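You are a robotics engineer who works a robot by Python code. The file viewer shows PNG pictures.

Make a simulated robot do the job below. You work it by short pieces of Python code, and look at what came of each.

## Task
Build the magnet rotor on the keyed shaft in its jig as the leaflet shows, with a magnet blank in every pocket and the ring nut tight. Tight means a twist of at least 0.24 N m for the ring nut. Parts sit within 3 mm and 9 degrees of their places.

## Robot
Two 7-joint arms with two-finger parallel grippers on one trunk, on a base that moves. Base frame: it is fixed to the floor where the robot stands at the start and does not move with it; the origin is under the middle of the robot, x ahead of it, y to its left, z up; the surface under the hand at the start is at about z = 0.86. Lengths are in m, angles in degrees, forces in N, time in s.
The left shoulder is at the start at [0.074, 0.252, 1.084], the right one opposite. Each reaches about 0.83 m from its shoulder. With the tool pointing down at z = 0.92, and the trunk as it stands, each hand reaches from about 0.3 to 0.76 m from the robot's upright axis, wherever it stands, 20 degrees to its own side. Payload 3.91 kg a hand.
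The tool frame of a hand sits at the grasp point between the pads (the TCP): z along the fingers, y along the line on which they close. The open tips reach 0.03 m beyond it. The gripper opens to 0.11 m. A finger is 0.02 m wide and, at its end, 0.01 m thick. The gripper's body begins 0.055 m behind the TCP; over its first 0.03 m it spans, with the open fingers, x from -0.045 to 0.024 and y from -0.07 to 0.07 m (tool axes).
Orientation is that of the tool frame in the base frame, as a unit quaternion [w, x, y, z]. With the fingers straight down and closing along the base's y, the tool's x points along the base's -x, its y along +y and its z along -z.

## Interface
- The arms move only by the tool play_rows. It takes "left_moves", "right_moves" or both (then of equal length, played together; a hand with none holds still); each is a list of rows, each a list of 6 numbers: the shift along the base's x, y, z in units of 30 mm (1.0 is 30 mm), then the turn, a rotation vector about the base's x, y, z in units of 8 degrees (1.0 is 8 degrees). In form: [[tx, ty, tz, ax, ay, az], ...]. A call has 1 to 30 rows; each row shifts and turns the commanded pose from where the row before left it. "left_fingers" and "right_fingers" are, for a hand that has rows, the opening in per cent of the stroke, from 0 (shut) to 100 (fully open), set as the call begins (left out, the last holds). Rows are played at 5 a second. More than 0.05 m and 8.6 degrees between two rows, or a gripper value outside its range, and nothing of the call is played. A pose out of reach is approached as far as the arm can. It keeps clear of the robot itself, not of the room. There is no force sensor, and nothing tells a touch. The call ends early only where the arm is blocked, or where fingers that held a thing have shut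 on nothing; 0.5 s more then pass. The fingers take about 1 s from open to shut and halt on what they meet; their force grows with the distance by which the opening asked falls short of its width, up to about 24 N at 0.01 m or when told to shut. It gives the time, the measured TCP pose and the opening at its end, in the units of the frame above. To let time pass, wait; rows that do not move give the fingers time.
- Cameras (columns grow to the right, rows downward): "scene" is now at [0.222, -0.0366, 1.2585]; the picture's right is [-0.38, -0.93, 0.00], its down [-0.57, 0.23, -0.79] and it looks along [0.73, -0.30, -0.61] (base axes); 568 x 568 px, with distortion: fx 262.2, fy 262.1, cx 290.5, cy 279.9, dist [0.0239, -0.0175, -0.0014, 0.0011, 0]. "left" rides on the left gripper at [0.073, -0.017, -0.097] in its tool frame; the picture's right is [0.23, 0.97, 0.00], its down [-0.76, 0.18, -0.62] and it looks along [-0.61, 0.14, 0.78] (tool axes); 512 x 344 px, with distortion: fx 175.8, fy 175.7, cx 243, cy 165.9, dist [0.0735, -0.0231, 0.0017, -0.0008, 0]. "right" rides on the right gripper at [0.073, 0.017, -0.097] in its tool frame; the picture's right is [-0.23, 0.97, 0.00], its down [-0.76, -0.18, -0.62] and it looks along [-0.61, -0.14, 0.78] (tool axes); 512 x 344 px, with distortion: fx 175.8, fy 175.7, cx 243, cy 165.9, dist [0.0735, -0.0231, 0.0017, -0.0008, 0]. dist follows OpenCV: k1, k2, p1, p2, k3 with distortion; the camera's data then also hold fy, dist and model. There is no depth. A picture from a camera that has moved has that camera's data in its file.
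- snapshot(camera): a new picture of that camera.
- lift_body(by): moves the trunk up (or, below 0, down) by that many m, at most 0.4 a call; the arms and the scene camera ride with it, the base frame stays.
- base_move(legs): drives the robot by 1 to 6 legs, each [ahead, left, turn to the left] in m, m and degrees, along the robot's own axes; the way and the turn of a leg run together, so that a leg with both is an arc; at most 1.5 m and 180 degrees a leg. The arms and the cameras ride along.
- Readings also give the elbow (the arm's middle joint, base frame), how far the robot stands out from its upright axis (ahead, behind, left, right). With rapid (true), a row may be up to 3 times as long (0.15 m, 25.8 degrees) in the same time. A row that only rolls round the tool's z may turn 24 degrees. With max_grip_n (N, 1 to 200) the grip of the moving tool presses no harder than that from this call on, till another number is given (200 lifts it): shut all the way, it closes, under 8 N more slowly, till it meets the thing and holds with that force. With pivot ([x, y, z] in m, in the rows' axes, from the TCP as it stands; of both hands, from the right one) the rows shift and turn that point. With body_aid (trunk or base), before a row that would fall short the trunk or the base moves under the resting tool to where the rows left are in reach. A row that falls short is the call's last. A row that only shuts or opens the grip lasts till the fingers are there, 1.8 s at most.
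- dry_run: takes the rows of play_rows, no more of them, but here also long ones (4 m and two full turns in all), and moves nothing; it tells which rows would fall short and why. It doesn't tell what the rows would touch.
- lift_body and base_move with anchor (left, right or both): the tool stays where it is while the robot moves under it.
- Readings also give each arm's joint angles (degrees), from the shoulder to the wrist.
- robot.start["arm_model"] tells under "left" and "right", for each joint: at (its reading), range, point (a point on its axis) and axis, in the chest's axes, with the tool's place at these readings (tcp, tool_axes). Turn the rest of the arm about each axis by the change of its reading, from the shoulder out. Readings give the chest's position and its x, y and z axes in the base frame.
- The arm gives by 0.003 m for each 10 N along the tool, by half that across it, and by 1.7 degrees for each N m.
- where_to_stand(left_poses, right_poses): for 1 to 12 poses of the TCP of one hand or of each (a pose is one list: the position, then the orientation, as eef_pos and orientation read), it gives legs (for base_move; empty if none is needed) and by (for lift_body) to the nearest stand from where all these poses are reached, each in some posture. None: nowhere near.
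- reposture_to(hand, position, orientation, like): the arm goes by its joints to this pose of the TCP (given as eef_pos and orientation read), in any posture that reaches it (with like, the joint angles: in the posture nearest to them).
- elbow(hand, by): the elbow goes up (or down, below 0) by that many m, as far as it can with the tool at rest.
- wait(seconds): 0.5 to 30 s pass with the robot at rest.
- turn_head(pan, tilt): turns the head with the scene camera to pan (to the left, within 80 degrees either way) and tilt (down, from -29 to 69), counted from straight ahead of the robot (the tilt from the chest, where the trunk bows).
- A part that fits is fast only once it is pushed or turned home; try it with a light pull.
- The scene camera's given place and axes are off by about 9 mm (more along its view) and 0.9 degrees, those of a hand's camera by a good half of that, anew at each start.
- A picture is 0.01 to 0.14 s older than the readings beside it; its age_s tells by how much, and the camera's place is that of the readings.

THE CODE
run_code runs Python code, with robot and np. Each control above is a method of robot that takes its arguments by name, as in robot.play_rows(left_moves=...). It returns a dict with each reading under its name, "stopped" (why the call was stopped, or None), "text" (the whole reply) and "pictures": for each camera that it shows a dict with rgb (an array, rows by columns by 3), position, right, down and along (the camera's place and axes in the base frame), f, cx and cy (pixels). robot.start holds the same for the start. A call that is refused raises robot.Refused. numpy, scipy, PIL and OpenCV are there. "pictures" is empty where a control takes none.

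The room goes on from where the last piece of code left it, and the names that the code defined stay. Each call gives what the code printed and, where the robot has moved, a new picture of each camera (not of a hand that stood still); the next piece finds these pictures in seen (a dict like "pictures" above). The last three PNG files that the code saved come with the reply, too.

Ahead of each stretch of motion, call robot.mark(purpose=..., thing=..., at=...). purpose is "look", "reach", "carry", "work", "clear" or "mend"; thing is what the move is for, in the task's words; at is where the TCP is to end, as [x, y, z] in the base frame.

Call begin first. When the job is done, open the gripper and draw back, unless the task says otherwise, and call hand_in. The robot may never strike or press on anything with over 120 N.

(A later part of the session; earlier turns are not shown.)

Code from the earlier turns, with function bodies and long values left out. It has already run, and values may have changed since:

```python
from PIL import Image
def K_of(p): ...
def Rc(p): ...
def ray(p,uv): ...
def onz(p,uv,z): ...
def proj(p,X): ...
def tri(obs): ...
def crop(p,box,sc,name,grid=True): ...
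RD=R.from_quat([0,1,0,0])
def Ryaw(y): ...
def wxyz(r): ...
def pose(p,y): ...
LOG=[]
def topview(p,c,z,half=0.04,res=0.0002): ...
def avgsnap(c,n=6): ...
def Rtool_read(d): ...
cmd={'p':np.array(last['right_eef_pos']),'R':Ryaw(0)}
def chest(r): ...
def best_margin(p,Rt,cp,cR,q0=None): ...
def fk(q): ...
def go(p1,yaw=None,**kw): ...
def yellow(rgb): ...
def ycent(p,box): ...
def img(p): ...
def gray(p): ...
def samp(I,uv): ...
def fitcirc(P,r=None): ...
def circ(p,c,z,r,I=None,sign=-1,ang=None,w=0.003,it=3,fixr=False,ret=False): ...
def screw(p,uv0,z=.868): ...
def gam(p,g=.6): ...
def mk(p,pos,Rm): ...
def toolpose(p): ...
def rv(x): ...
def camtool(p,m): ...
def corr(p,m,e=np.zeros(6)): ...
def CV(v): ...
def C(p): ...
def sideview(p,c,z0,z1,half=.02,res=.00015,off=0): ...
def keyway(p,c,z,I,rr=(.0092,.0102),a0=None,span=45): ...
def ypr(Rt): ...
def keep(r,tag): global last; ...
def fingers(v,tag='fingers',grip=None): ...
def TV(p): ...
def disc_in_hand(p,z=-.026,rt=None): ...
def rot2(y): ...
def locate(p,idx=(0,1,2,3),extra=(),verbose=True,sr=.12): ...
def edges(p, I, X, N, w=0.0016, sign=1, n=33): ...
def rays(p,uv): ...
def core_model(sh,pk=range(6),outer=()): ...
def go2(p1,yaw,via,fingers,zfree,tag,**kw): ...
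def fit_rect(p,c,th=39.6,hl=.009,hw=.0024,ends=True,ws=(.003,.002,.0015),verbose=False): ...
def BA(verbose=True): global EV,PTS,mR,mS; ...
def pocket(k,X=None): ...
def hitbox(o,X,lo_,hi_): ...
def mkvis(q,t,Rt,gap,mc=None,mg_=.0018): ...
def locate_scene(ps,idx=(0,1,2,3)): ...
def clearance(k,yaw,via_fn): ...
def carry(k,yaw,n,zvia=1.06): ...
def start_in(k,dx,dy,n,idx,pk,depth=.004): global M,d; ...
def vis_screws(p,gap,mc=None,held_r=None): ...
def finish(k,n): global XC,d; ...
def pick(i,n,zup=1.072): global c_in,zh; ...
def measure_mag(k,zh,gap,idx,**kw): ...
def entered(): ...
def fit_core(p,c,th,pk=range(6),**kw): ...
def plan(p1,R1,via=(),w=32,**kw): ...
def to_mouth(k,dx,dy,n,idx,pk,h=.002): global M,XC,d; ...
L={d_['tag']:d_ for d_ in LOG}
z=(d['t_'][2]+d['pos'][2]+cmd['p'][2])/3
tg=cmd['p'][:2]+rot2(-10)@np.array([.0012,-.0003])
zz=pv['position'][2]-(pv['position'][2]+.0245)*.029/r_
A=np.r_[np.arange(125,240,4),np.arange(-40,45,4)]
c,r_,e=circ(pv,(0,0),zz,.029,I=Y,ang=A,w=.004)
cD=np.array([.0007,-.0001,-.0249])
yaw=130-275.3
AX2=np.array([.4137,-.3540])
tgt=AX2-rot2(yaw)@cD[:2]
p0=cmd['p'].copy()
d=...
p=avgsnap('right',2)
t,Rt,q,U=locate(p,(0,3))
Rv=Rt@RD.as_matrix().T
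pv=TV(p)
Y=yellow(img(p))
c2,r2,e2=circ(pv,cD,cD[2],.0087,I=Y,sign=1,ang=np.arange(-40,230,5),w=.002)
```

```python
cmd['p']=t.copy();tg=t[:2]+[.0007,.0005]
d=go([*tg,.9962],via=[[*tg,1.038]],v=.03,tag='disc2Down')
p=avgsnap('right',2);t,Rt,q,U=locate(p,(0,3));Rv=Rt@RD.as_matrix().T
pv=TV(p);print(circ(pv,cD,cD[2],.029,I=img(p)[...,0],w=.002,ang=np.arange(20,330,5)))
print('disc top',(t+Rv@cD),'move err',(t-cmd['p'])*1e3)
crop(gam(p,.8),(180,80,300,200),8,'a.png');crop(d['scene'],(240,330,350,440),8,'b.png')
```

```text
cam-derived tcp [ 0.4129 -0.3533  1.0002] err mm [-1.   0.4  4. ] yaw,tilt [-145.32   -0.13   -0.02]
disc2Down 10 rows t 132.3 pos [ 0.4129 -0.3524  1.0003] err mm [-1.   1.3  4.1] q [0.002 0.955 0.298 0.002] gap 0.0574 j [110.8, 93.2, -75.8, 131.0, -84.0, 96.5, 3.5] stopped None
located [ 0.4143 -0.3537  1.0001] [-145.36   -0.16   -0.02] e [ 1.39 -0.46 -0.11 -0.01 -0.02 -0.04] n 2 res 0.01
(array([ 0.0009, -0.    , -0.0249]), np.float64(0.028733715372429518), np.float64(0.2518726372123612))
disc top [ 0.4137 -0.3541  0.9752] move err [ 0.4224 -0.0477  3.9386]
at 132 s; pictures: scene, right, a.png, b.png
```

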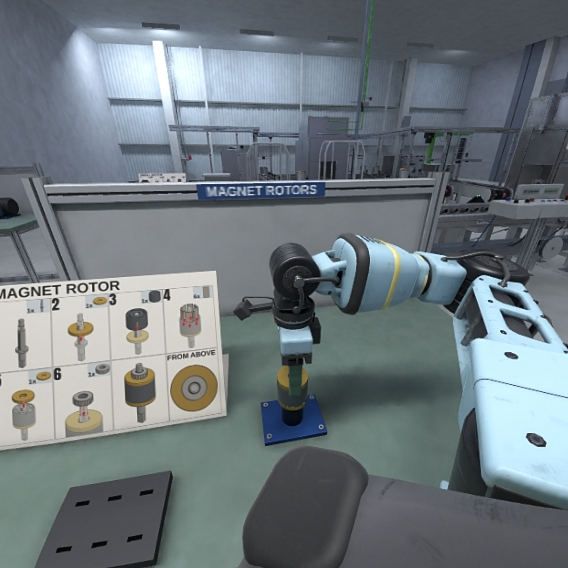

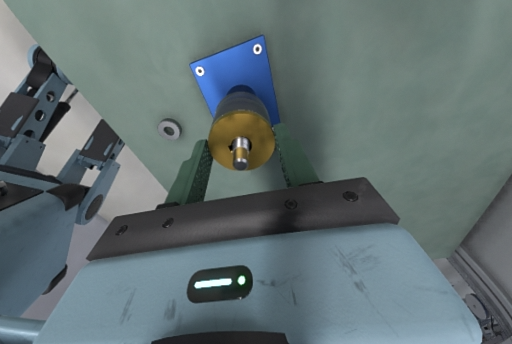

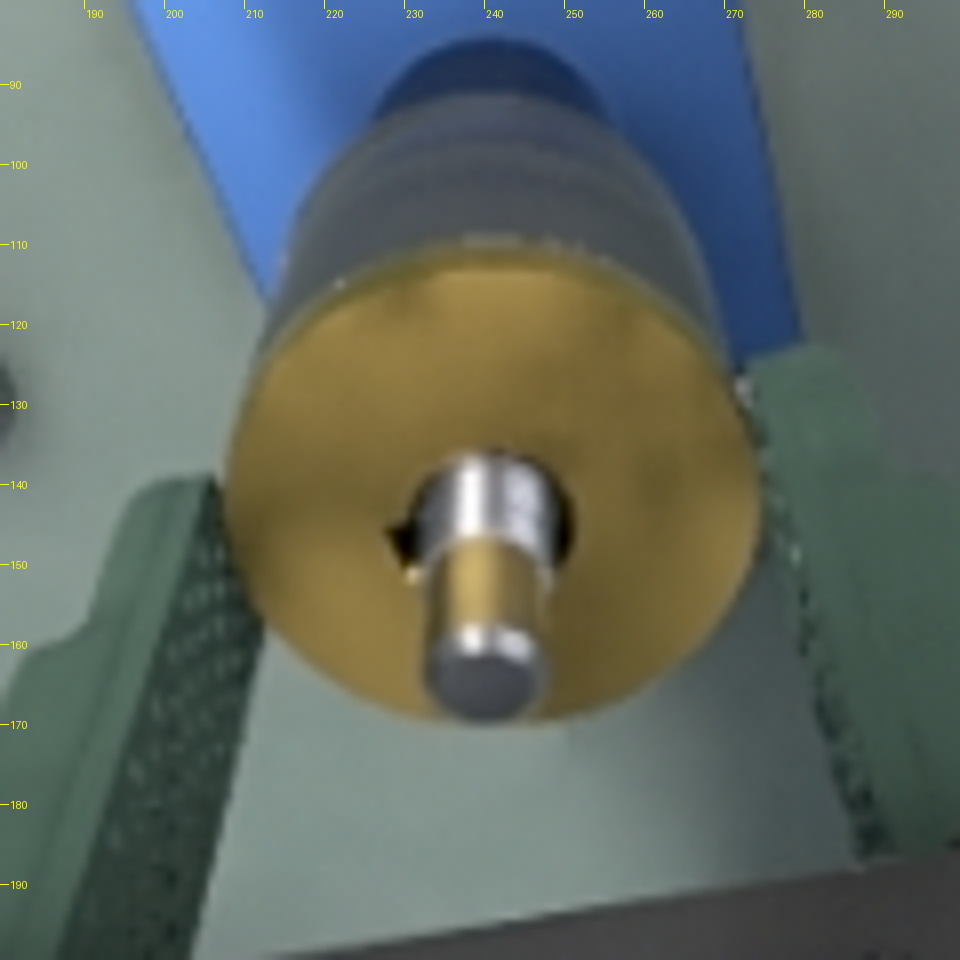

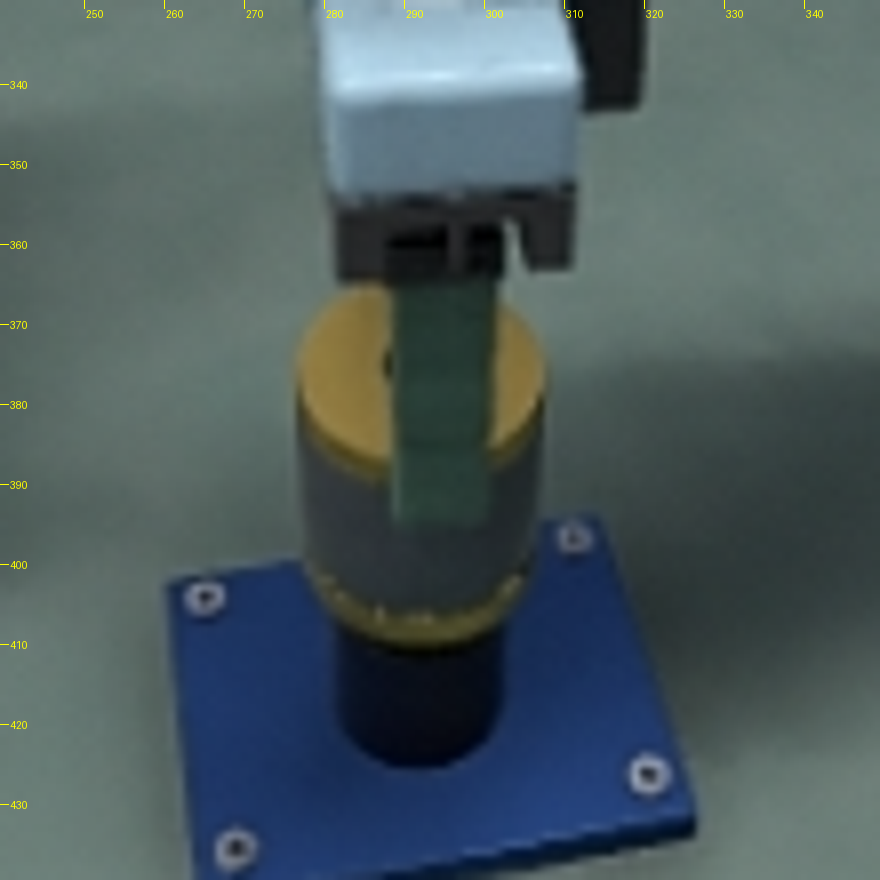

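```python
robot.mark(purpose="clear",thing="the upper end disc",at=[0.414,-0.354,1.048])
d=fingers(64,'relL')
p=avgsnap('right',2);t,Rt,q,U=locate(p,(0,3))
for z in(.9735,.975):print(circ(q,AX2,z,.029,I=img(p)[...,0],w=.002,ang=np.arange(20,330,5)-145))
cmd['p']=(cmd['p']+t)/2
d=go([*cmd['p'][:2],1.048],-120,v=.08,w=41,tag='upL')
robot.mark(purpose="reach",thing="the ring nut",at=[0.3357,-0.27,0.89])
r=robot.base_move(legs=[[-0.09,0,0]]);cmd['p']=np.array(r['right_eef_pos']);d=keep(r,'back');print(r['text'])
cmd['p']=(d['pos']+d['t_'])/2;cmd['R']=Ryaw(ypr(d['Rt'])[0])
crop(d['scene'],(190,320,320,500),6,'b.png')
qn=C(L['atM1']['right']);crop(L['atM1']['right'],(25,165,85,215),16,'a.png')
```

```text
cam-derived tcp [ 0.4117 -0.3547  0.9966] err mm [-2.2 -1.   0.4] yaw,tilt [-145.36   -0.19   -0.09]
relL t 132.9 [ 0.412  -0.3527  0.9954] [0.001 0.955 0.298 0.001] gap 0.0705 None
located [ 0.4135 -0.3545  0.9958] [-145.38   -0.21   -0.1 ] e [ 1.76  0.2  -0.79 -0.01 -0.02 -0.01] n 2 res 0.04
(array([ 0.4136, -0.3547,  0.9735]), np.float64(0.028576111562866928), np.float64(0.25276901403612806))
(array([ 0.4127, -0.3538,  0.975 ]), np.float64(0.02955152323963661), np.float64(0.26919392930465325))
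  cam-derived tcp [ 0.4124 -0.3517  1.0483] err mm [-1.2  2.4  0.3] yaw,tilt [-120.03   -0.11   -0.07]
upL 5 rows t 134.4 pos [ 0.4135 -0.3501  1.0495] err mm [-0.2  4.   1.5] q [0.    0.866 0.499 0.001] gap 0.0705 j [114.2, 90.9, -69.1, 129.1, -77.8, 104.5, -20.1] stopped None
  cam-derived tcp [ 0.3219 -0.3511  1.049 ] err mm [-1.9 -0.8  1.2] yaw,tilt [-120.3     0.04   -0.  ]
t: 136.1
left_eef_pos: [0.3409, 0.1775, 1.1862]
left_orientation: [0.001, 0.0, 1.0, 0.0]
left_finger_gap: 0.11
left_joint angles: [131.2, 28.3, -62.5, 115.0, 119.1, -114.0, 96.4]
left_elbow: [0.3464, 0.4517, 1.2365]
right_eef_pos: [0.3238, -0.3503, 1.0478]
right_orientation: [0.001, 0.867, 0.498, 0.001]
right_finger_gap: 0.0705
right_joint angles: [114.2, 90.9, -69.2, 129.1, -77.9, 104.5, -20.0]
right_elbow: [0.078, -0.5167, 1.1556]
trunk travel left (down, up): [-0.408, 0.107]
robot x, y, heading: [-0.0093, 0.0665, -0.4]
stands out: [0.43, 0.288, 0.459, 0.653]
chest position: [0.0367, 0.0669, 1.1536]
chest axes: [[0.8983, -0.0018, -0.4393], [0.002, 1.0, 0.0], [0.4393, -0.0009, 0.8983]]
head pan, tilt: [-62.0, 25.0]
at 136 s; pictures: scene, right, left, b.png, a.png
```

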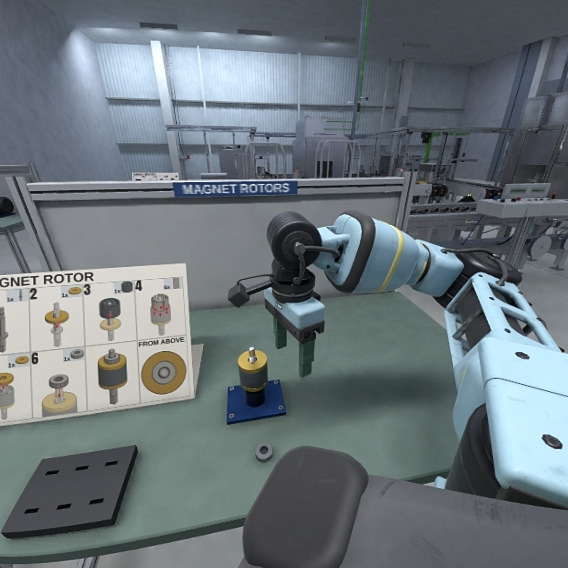

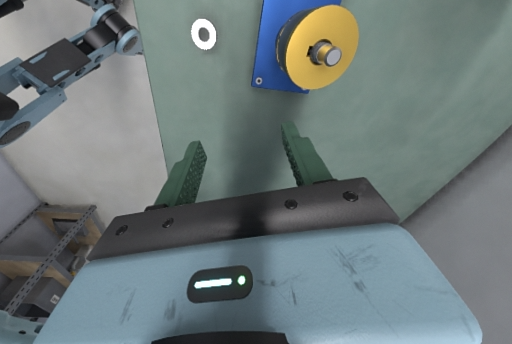

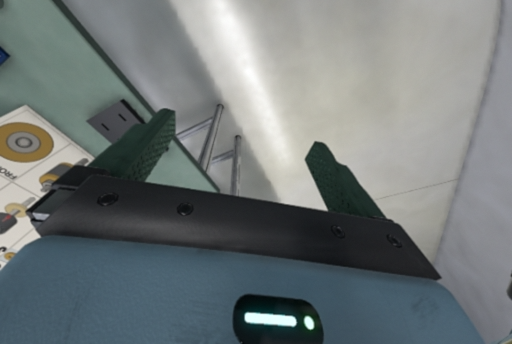

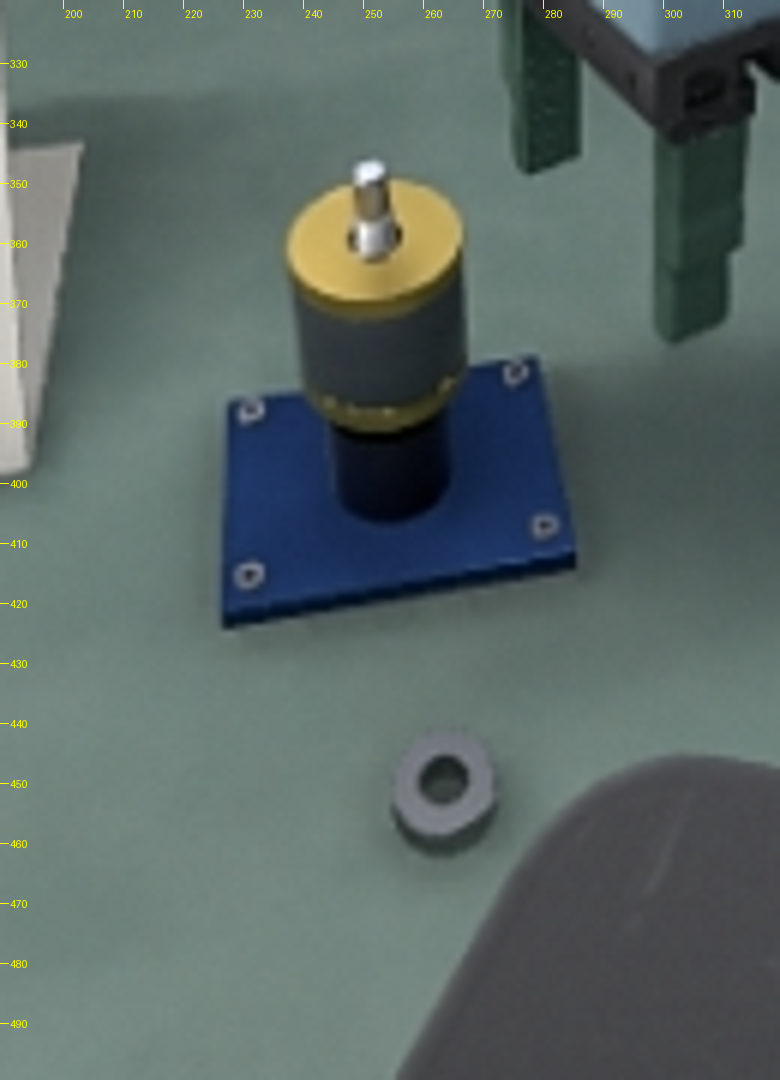

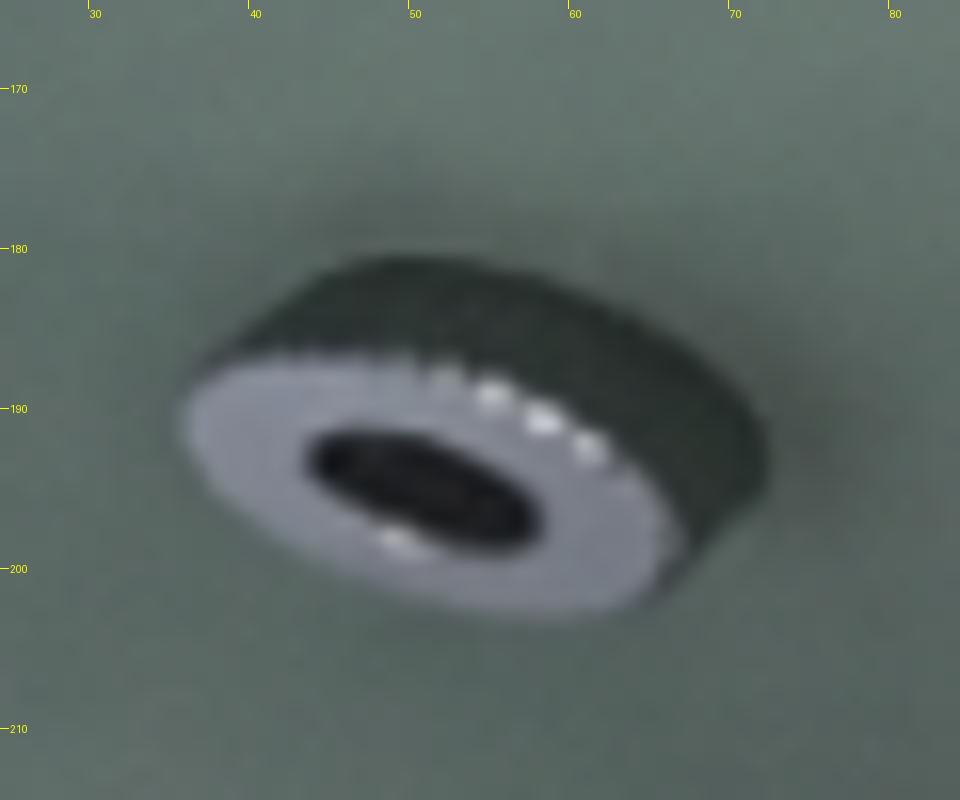

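```python
c,r_,e=circ(qn,PTS['nut'],.869,.015,w=.004);print(c,r_,circ(qn,c,.869,.007,sign=1))
e_=qn['position'][:2]-c[:2];a0=np.arctan2(e_[1],e_[0]);aa=a0+np.radians(np.arange(-50,51,10))
X=np.c_[c[0]+.016*np.cos(aa),c[1]+.016*np.sin(aa),np.full(len(aa),.858)]
print('nut bottom z',.858+edges(qn,gray(qn),X,np.tile([0,0,1.],(len(aa),1)),.005,-1)[1])
p=avgsnap('right',2);t,Rt,q,U=locate(p,(2,));print(circ(q,AX2,.974,.029,I=yellow(img(p))),circ(q,AX2,1.0034,.0045,I=img(p)[...,2],w=.002),circ(q,PTS['nut'],.869,.015))
Image.fromarray(topview(q,AX2,.974,.035,.0001)).save('b.png')
N0=np.array([.3357,-.2698])
d=go([*N0,.925],-45,via=[[*N0,1.0]],fingers=45,v=.12,w=41,rot_span=(0,.85),tag='overNut')
z=(d['t_'][2]+d['pos'][2]+cmd['p'][2])/3
p=avgsnap('right',2);pv=TV(p);c,r_,e=circ(pv,(0,0),.869-z,.015,w=.005);print(c,r_,e,circ(pv,c,c[2],.007,sign=1))
crop(p,(195,85,285,175),10,'a.png')
```

```text
[ 0.3362 -0.27    0.869 ] 0.014942056909005456 (array([ 0.336 , -0.2702,  0.869 ]), np.float64(0.007221587685074734), np.float64(0.1457042316708882))
nut bottom z [0.8591 0.8591 0.859  0.859  0.859  0.8589 0.8591 0.8588 0.8593 0.859
 0.8592]
located [ 0.3245 -0.3521  1.049 ] [-120.31   -0.01   -0.02] e [ 2.55 -0.92 -0.02 -0.02 -0.05 -0.  ] n 1 res 0.02
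(array([ 0.4149, -0.3544,  0.974 ]), np.float64(0.029202967647216565), np.float64(0.036958266762195796)) (array([ 0.4146, -0.3538,  1.0034]), np.float64(0.004570005896217229), np.float64(0.07053982454040134)) (array([ 0.3355, -0.2696,  0.869 ]), np.float64(0.015499143432024451), np.float64(0.126907628324271))
  cam-derived tcp [ 0.335  -0.2707  0.9254] err mm [-0.7 -0.9  0.4] yaw,tilt [-45.22  -0.07   0.1 ]
overNut 14 rows t 139.2 pos [ 0.3365 -0.2699  0.9236] err mm [ 0.8 -0.1 -1.4] q [0.    0.384 0.923 0.001] gap 0.0495 j [100.5, 80.0, -80.0, 136.0, -95.6, 88.1, -79.1] stopped None
[-0.      0.0006 -0.0557] 0.01525236365550788 0.1429284891601261 (array([ 0.    ,  0.0006, -0.0557]), np.float64(0.007236672955659841), np.float64(0.05175133506744346))
at 139 s; pictures: scene, right, b.png, a.png
```

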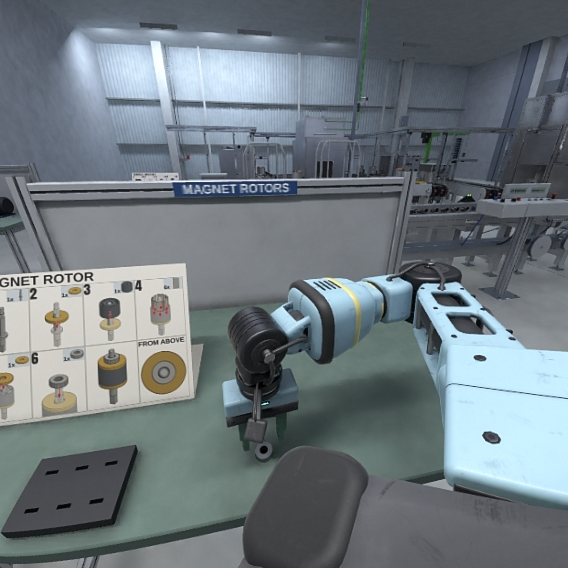

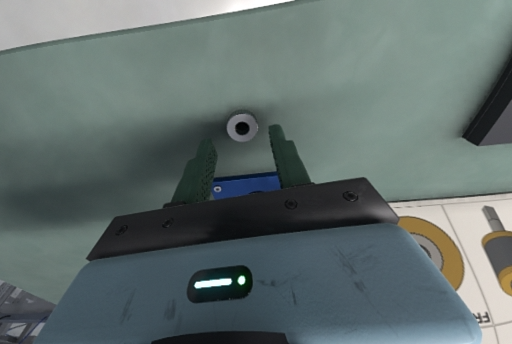

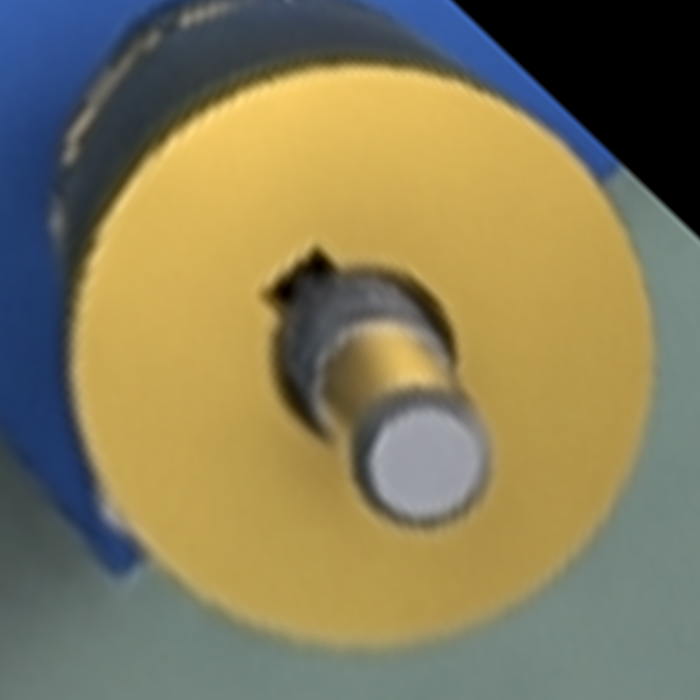

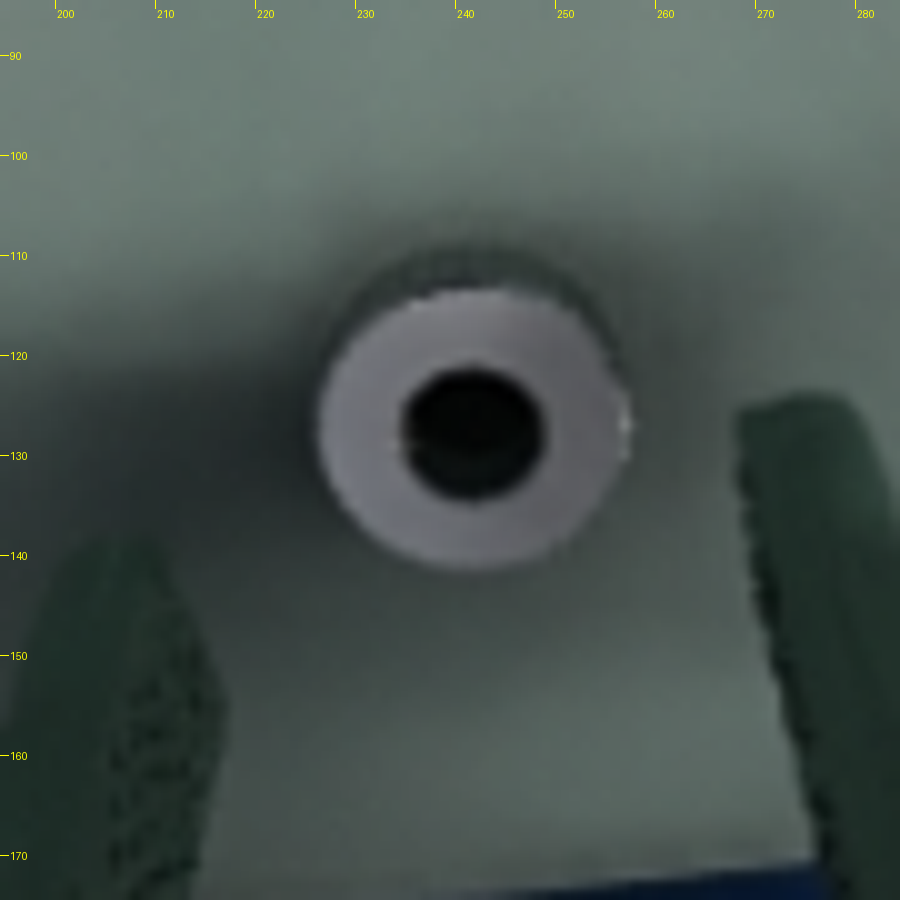

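```python
tg=cmd['p'][:2]+rot2(-45)@np.array([0,.0005])
d=go([*tg,.8908],v=.05,tag='atNut');zs=[d['t_'][2],d['pos'][2]]
pv=TV(d['right']);c,r_,e=circ(pv,(0,0),.869-np.mean(zs),.0072,sign=1,w=.004);print(c,r_,e)
assert np.abs(c[:2]).max()<.0025
d=fingers(0,'gripNut');zs+=[d['t_'][2],d['pos'][2]]
p=avgsnap('right',3);pv=TV(p);cN,rN,e=circ(pv,(0,0),.869-np.mean(zs),.0072,sign=1,w=.003);print(cN,rN,e,circ(pv,cN,cN[2],.015,w=.002))
PN0=p
crop(gam(p,.7),(205,105,275,175),13,'a.png')
```

```text
cam-derived tcp [ 0.3361 -0.2707  0.8894] err mm [ 0.  -1.2 -1.4] yaw,tilt [-45.24  -0.08   0.03]
atNut 5 rows t 140.4 pos [ 0.3367 -0.2701  0.8894] err mm [ 0.6 -0.7 -1.4] q [0.    0.384 0.923 0.   ] gap 0.0492 j [96.1, 79.3, -82.3, 134.8, -101.1, 84.0, -79.0] stopped None
[-0.001   0.0008 -0.0204] 0.0073107257131627724 0.04642947737221008
  cam-derived tcp [ 0.3359 -0.2706  0.8894] err mm [-0.2 -1.1 -1.4] yaw,tilt [-45.23  -0.09  -0.  ]
gripNut t 141.2 [ 0.3366 -0.27    0.8893] [0.    0.384 0.923 0.   ] gap 0.0313 None
[-0.0008  0.0001 -0.0204] 0.0072302101199950225 0.0788702248337948 (array([-0.0008,  0.0001, -0.0204]), np.float64(0.015034712206910161), np.float64(0.18036657349200513))
at 141 s; pictures: scene, right, a.png
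```

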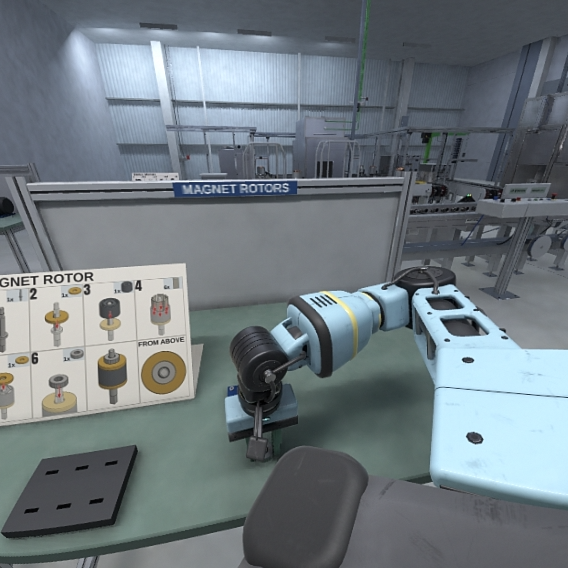

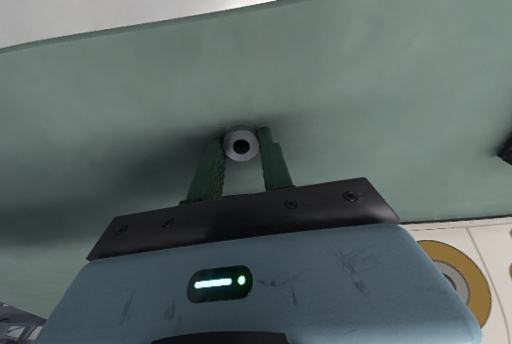

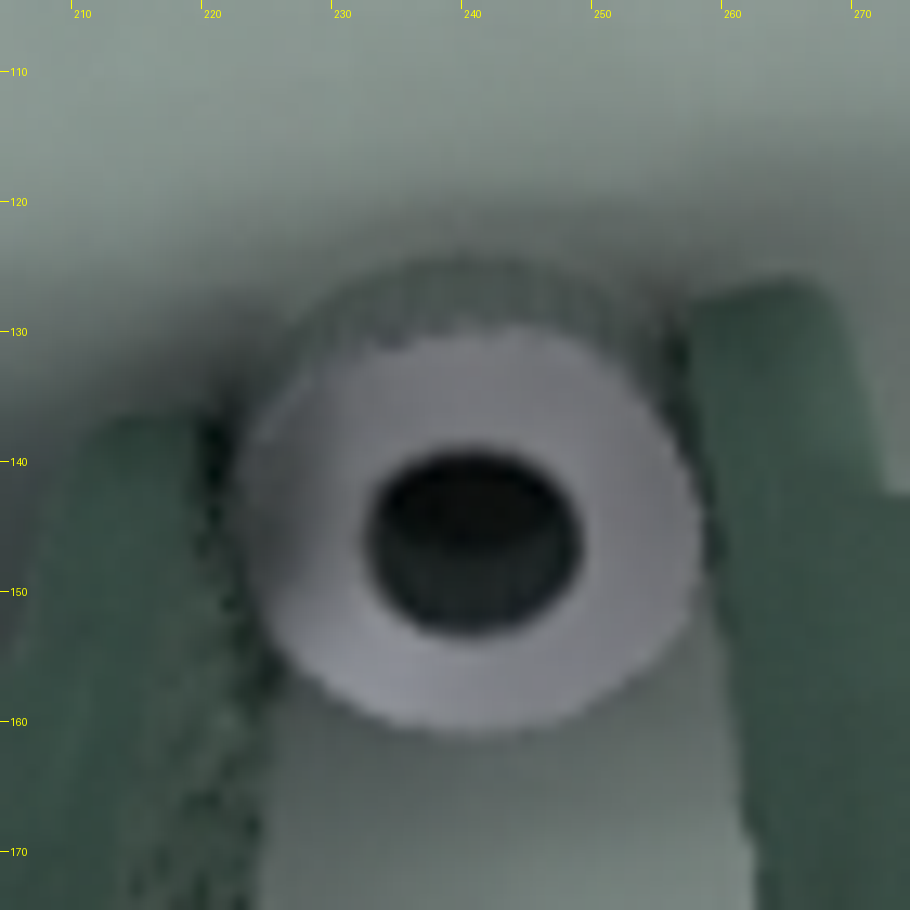

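```python
cp,cR=chest(last);print(best_margin([.4146,-.3538,1.02],Ryaw(15),cp,cR,q0=d['j']))
AX3=np.array([.4146,-.3538]);yaw=15;tgt=AX3-rot2(yaw)@cN[:2]
cmd['p']=cmd['p']+[0,-.0005,-.0005];cmd['R']=Ryaw(-45.2)
robot.mark(purpose="carry",thing="the ring nut onto the shaft's thread",at=[float(tgt[0]),float(tgt[1]),1.017])
p0=cmd['p'].copy()
d=go([*tgt,1.041],yaw,via=[[*p0[:2],1.055],[*tgt,1.055]],v=.12,w=41,rot_span=(.25,.95),tag='nutOver')
p=avgsnap('right',2);idx=vis_screws(p,d['gap']);t,Rt,q,U=locate(p,idx);Rv=Rt@RD.as_matrix().T
print(idx,'nut - axis',((t+Rv@cN)[:2]-AX3)*1e3,'move err',(t-cmd['p'])*1e3)
print('disc',circ(q,AX3,.9745,.029,I=yellow(img(p)),ang=np.arange(110,255,4),fixr=True))
crop(gam(p,.8),(180,70,300,190),8,'a.png');crop(d['scene'],(205,305,305,405),9,'b.png')
```

```text
(array([ 148.,   77., -115.,  113.,  -81.,   93., -161.,   22.]), array([ 0.15, -0.5 ,  1.19]))
  cam-derived tcp [ 0.4161 -0.3538  1.0409] err mm [ 0.8 -0.1 -0.1] yaw,tilt [15.07  0.1  -0.12]
nutOver 14 rows t 144.3 pos [ 0.4167 -0.3524  1.0406] err mm [ 1.3  1.3 -0.4] q [ 0.    -0.13   0.991 -0.001] gap 0.0313 j [111.0, 76.2, -68.8, 111.7, -85.0, 105.7, -159.2] stopped None
located [ 0.4156 -0.3539  1.0417] [15.08  0.1  -0.09] e [-0.57 -0.08  0.87  0.03 -0.    0.  ] n 3 res 0.1
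(1, 2, 3) nut - axis [ 0.1774 -0.2581] move err [ 0.2111 -0.2255  0.7328]
disc (array([ 0.4143, -0.3536,  0.9745]), 0.029, np.float64(0.10299087191578682))
at 144 s; pictures: scene, right, a.png, b.png
```

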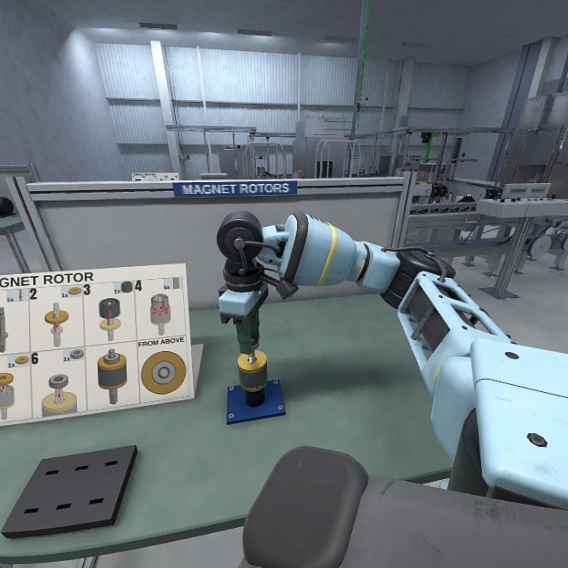

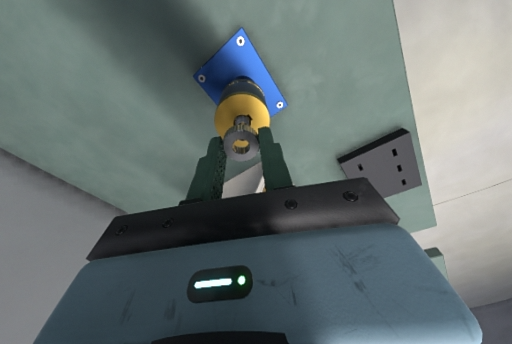

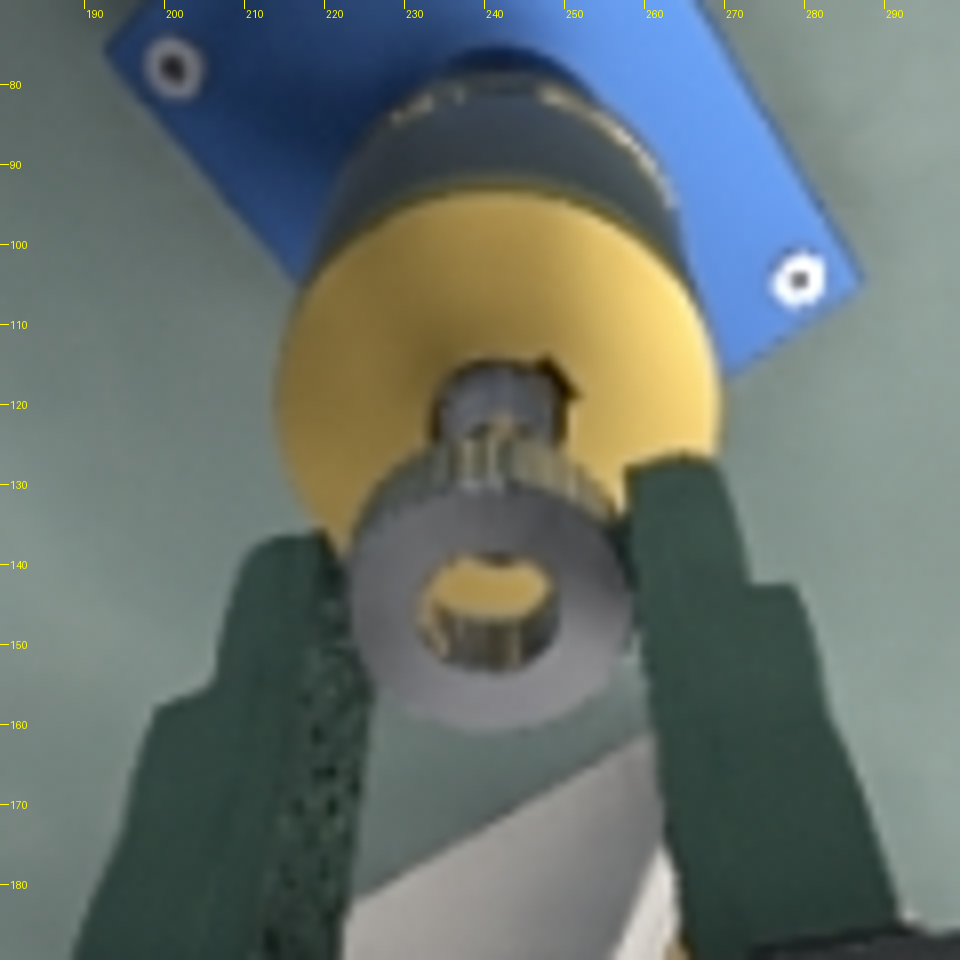

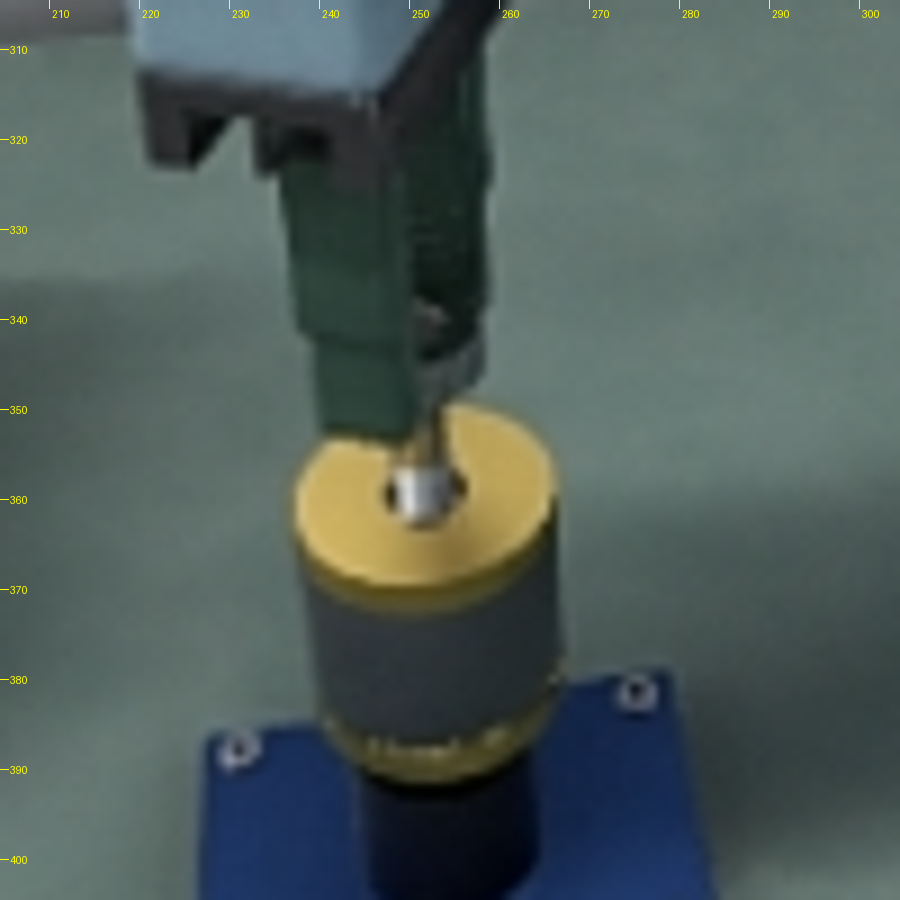

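```python
def nut_state(name='a.png',n=2):
    global NS
    p=avgsnap('right',n);idx=vis_screws(p,LOG[-1]['gap']);t,Rt,q,U=locate(p,idx,verbose=False);Rv=Rt@RD.as_matrix().T
    ct=circ(q,AX3,1.0034,.0045,I=img(p)[...,2],w=.0015,sign=0)
    print('idx',idx,'tcp',t,'err mm',np.round((t-cmd['p'])*1e3,2),'ypr',np.round(ypr(Rt),2),'cmd yaw',round(ypr(cmd['R'].as_matrix())[0],2),'held nut top',t+Rv@cN,'tip',ct[0][:2],round(ct[1]*1e3,2))
    if name:crop(gam(p,.8),(195,95,285,185),10,name)
    NS=dict(p=p,t=t,Rt=Rt,Rv=Rv,q=q);return NS
cmd['p']=(cmd['p']+t)/2
d=go([*tgt,1.015],v=.022,tag='nutOn')
nut_state();crop(d['scene'],(215,315,295,395),11,'b.png')
```

```text
cam-derived tcp [ 0.4146 -0.3537  1.0155] err mm [-0.8  0.   0.5] yaw,tilt [15.01  0.03  0.02]
nutOn 8 rows t 146.3 pos [ 0.416  -0.352   1.0154] err mm [0.6 1.7 0.4] q [ 0.    -0.13   0.991 -0.001] gap 0.0313 j [107.9, 77.3, -69.9, 113.0, -86.8, 102.0, -159.4] stopped None
idx (1, 2, 3) tcp [ 0.4144 -0.3543  1.0155] err mm [-0.93 -0.6   0.48] ypr [14.99  0.03  0.02] cmd yaw 15.0 held nut top [ 0.4137 -0.3544  0.9951] tip [ 0.4145 -0.3538] 4.72
at 146 s; pictures: scene, right, a.png, b.png
```

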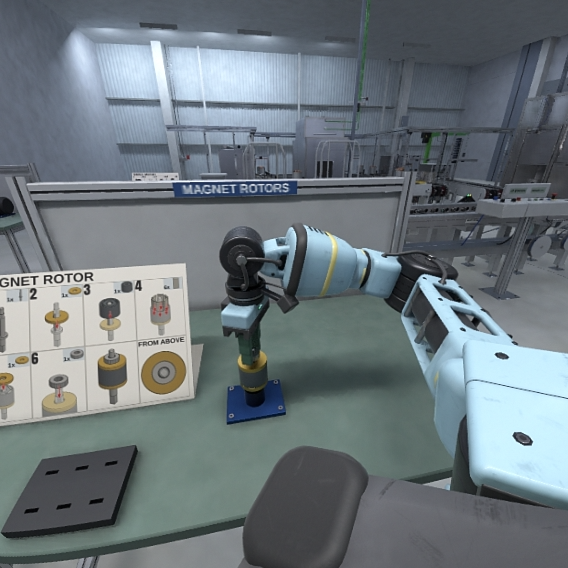

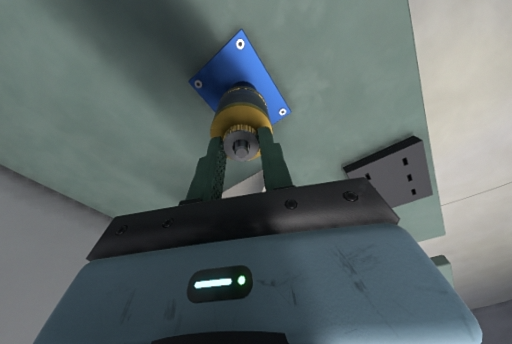

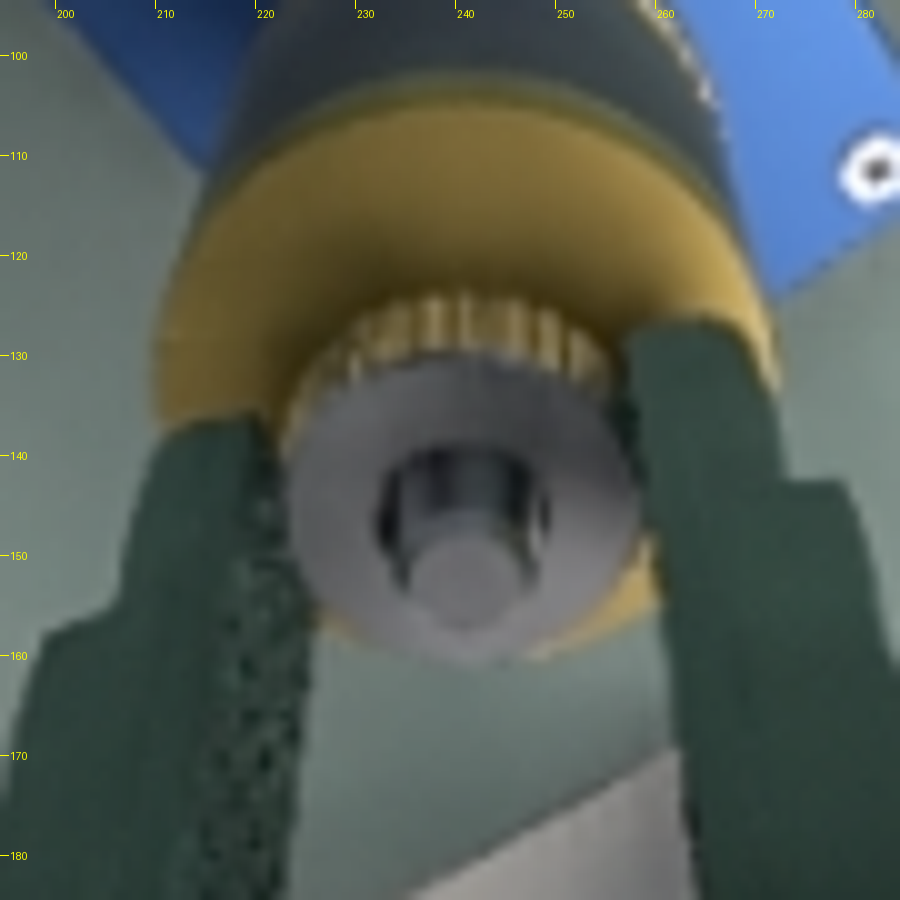

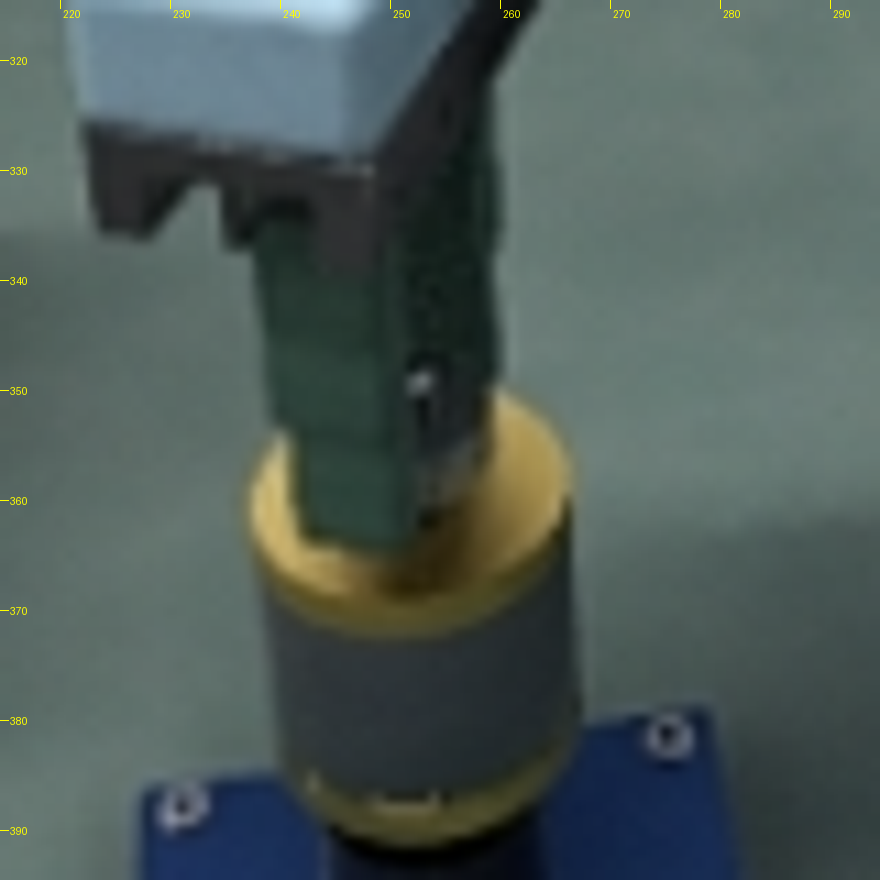

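```python
cmd['p']=cmd['p']+[-.0005,-.0003,0]
d=go([*tgt,1.009],v=.012,tag='nutOn2')
nut_state();crop(d['scene'],(215,315,295,395),11,'b.png')
```

```text
cam-derived tcp [ 0.4151 -0.3522  1.0116] err mm [-0.3  1.5  2.6] yaw,tilt [15.03  0.2   0.17]
nutOn2 4 rows t 147.1 pos [ 0.4147 -0.3531  1.0121] err mm [-0.7  0.6  3.1] q [-0.002 -0.131  0.991  0.002] gap 0.0313 j [107.4, 77.4, -70.0, 112.8, -87.0, 101.4, -159.6] stopped None
idx (1, 2, 3) tcp [ 0.4149 -0.354   1.0123] err mm [-0.44 -0.27  3.32] ypr [14.95  0.2   0.16] cmd yaw 15.0 held nut top [ 0.4141 -0.354   0.992 ] tip [ 0.4157 -0.3538] 5.2
at 147 s; pictures: scene, right, a.png, b.png
```

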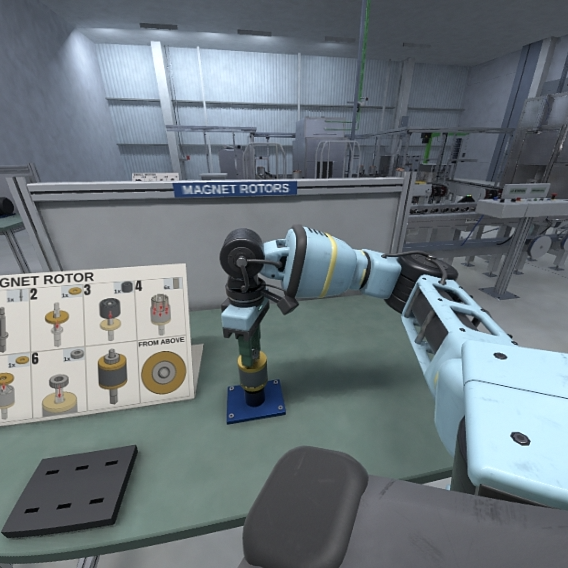

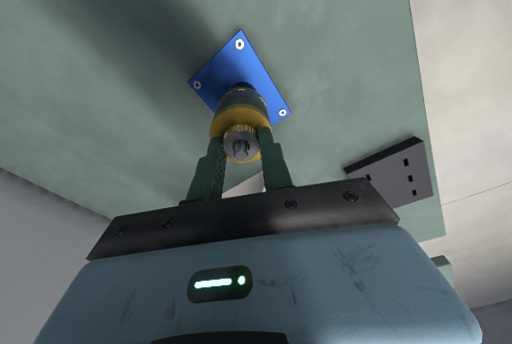

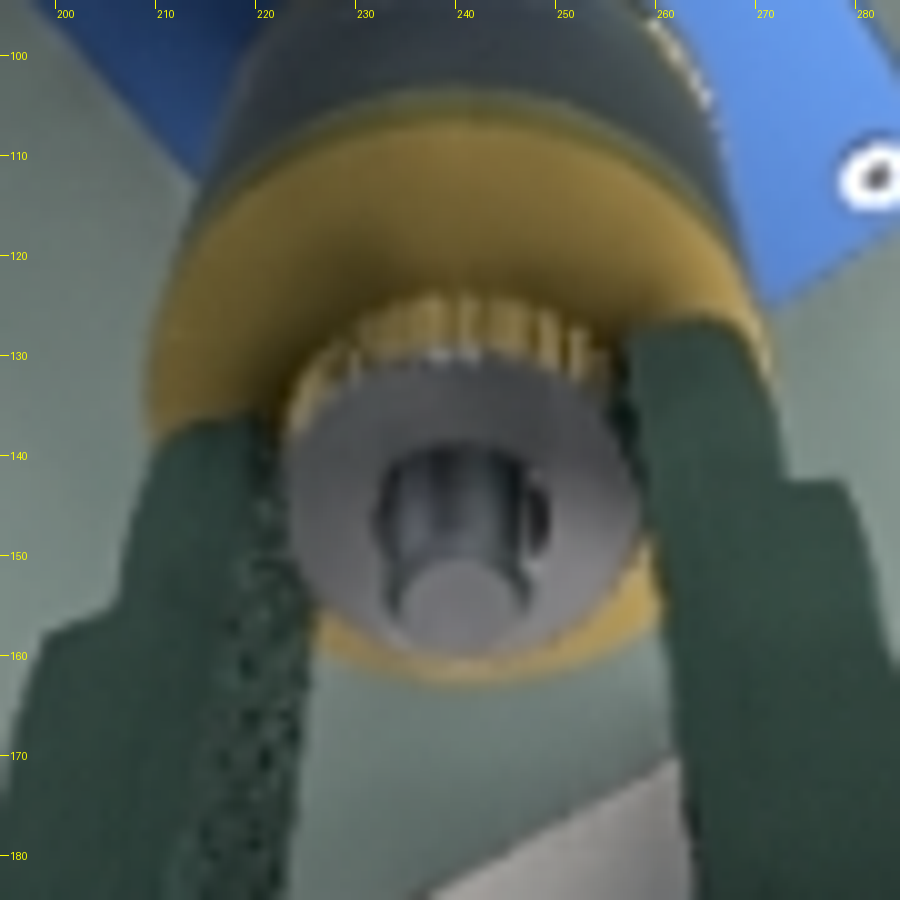

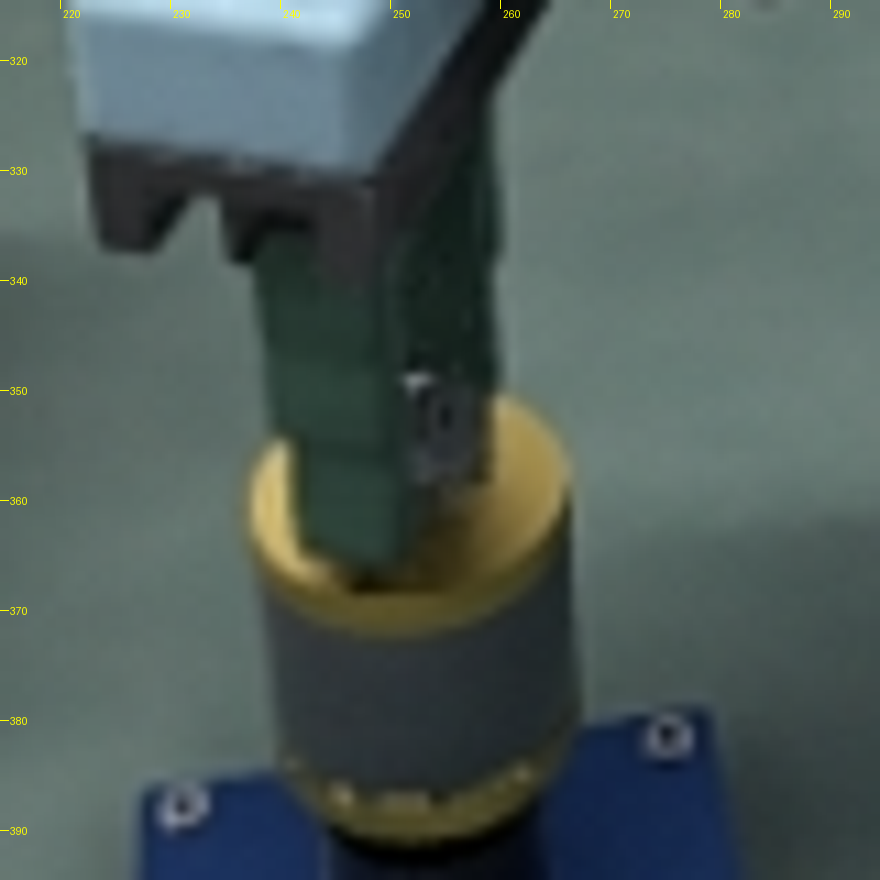

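```python
YAW=15.
def turn(dyaw,dz,tag,follow=True,step=8.4,fing=None,dxy=(0,0),grip=None):
    global YAW,d
    n=int(np.ceil(abs(dyaw)/step))+1;w=np.ones(n);w[0]=w[-1]=.5;f=np.r_[0,np.cumsum(w)]/w.sum()
    ys=YAW+f*dyaw
    P=np.array([np.r_[(-rot2(y)@cN[:2] if follow else np.zeros(2))+np.array(dxy)*ff,dz*ff] for y,ff in zip(ys,f)])
    rows=np.c_[np.diff(P,axis=0)/.03,np.zeros((n,2)),np.diff(ys)/8].tolist()
    t=robot.dry_run(right_moves=rows)['text']
    if 'every row is in reach' not in t: raise RuntimeError(t)
    a={'right_moves':rows}
    if fing is not None:a['right_fingers']=fing
    if grip is not None:a['max_grip_n']=grip
    r=robot.play_rows(**a);YAW+=dyaw;cmd['p']=cmd['p']+P[-1]-P[0];cmd['R']=Ryaw(YAW);d=keep(r,tag)
    print(tag,r['t'],d['pos'],'read ypr',np.round(ypr(Rtool_read(d).as_matrix()),2),'gap',d['gap'],d['j'],r['stopped'])
    for l in r['text'].split('\n'):
        if not l.startswith(('t:','left_','right_','trunk','robot x','stands','chest','head')):print('  >',l)
    return d
robot.mark(purpose="work",thing="screw the ring nut down",at=[float(tgt[0]),float(tgt[1]),1.006])
turn(-160,-.001,'screw1a');nut_state();crop(d['scene'],(215,315,295,395),11,'b.png')
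```

```text
cam-derived tcp [ 0.4128 -0.3542  1.01  ] err mm [-1.1 -0.1  2. ] yaw,tilt [-144.26    0.31   -0.16]
screw1a 151.6 [ 0.4132 -0.3531  1.011 ] read ypr [-144.36    0.22   -0.07] gap 0.0313 [108.5, 77.7, -71.3, 113.1, -86.9, 101.2, -0.3] None
  > right joints allow a turn about the tool's z of: [170.0, -170.0]
idx (0, 3) tcp [ 0.4149 -0.3544  1.0109] err mm [ 0.95 -0.23  2.87] ypr [-144.22    0.27   -0.15] cmd yaw -145.0 held nut top [ 0.4155 -0.3541  0.9905] tip [ 0.414  -0.3552] 5.64
at 152 s; pictures: scene, right, a.png, b.png
```

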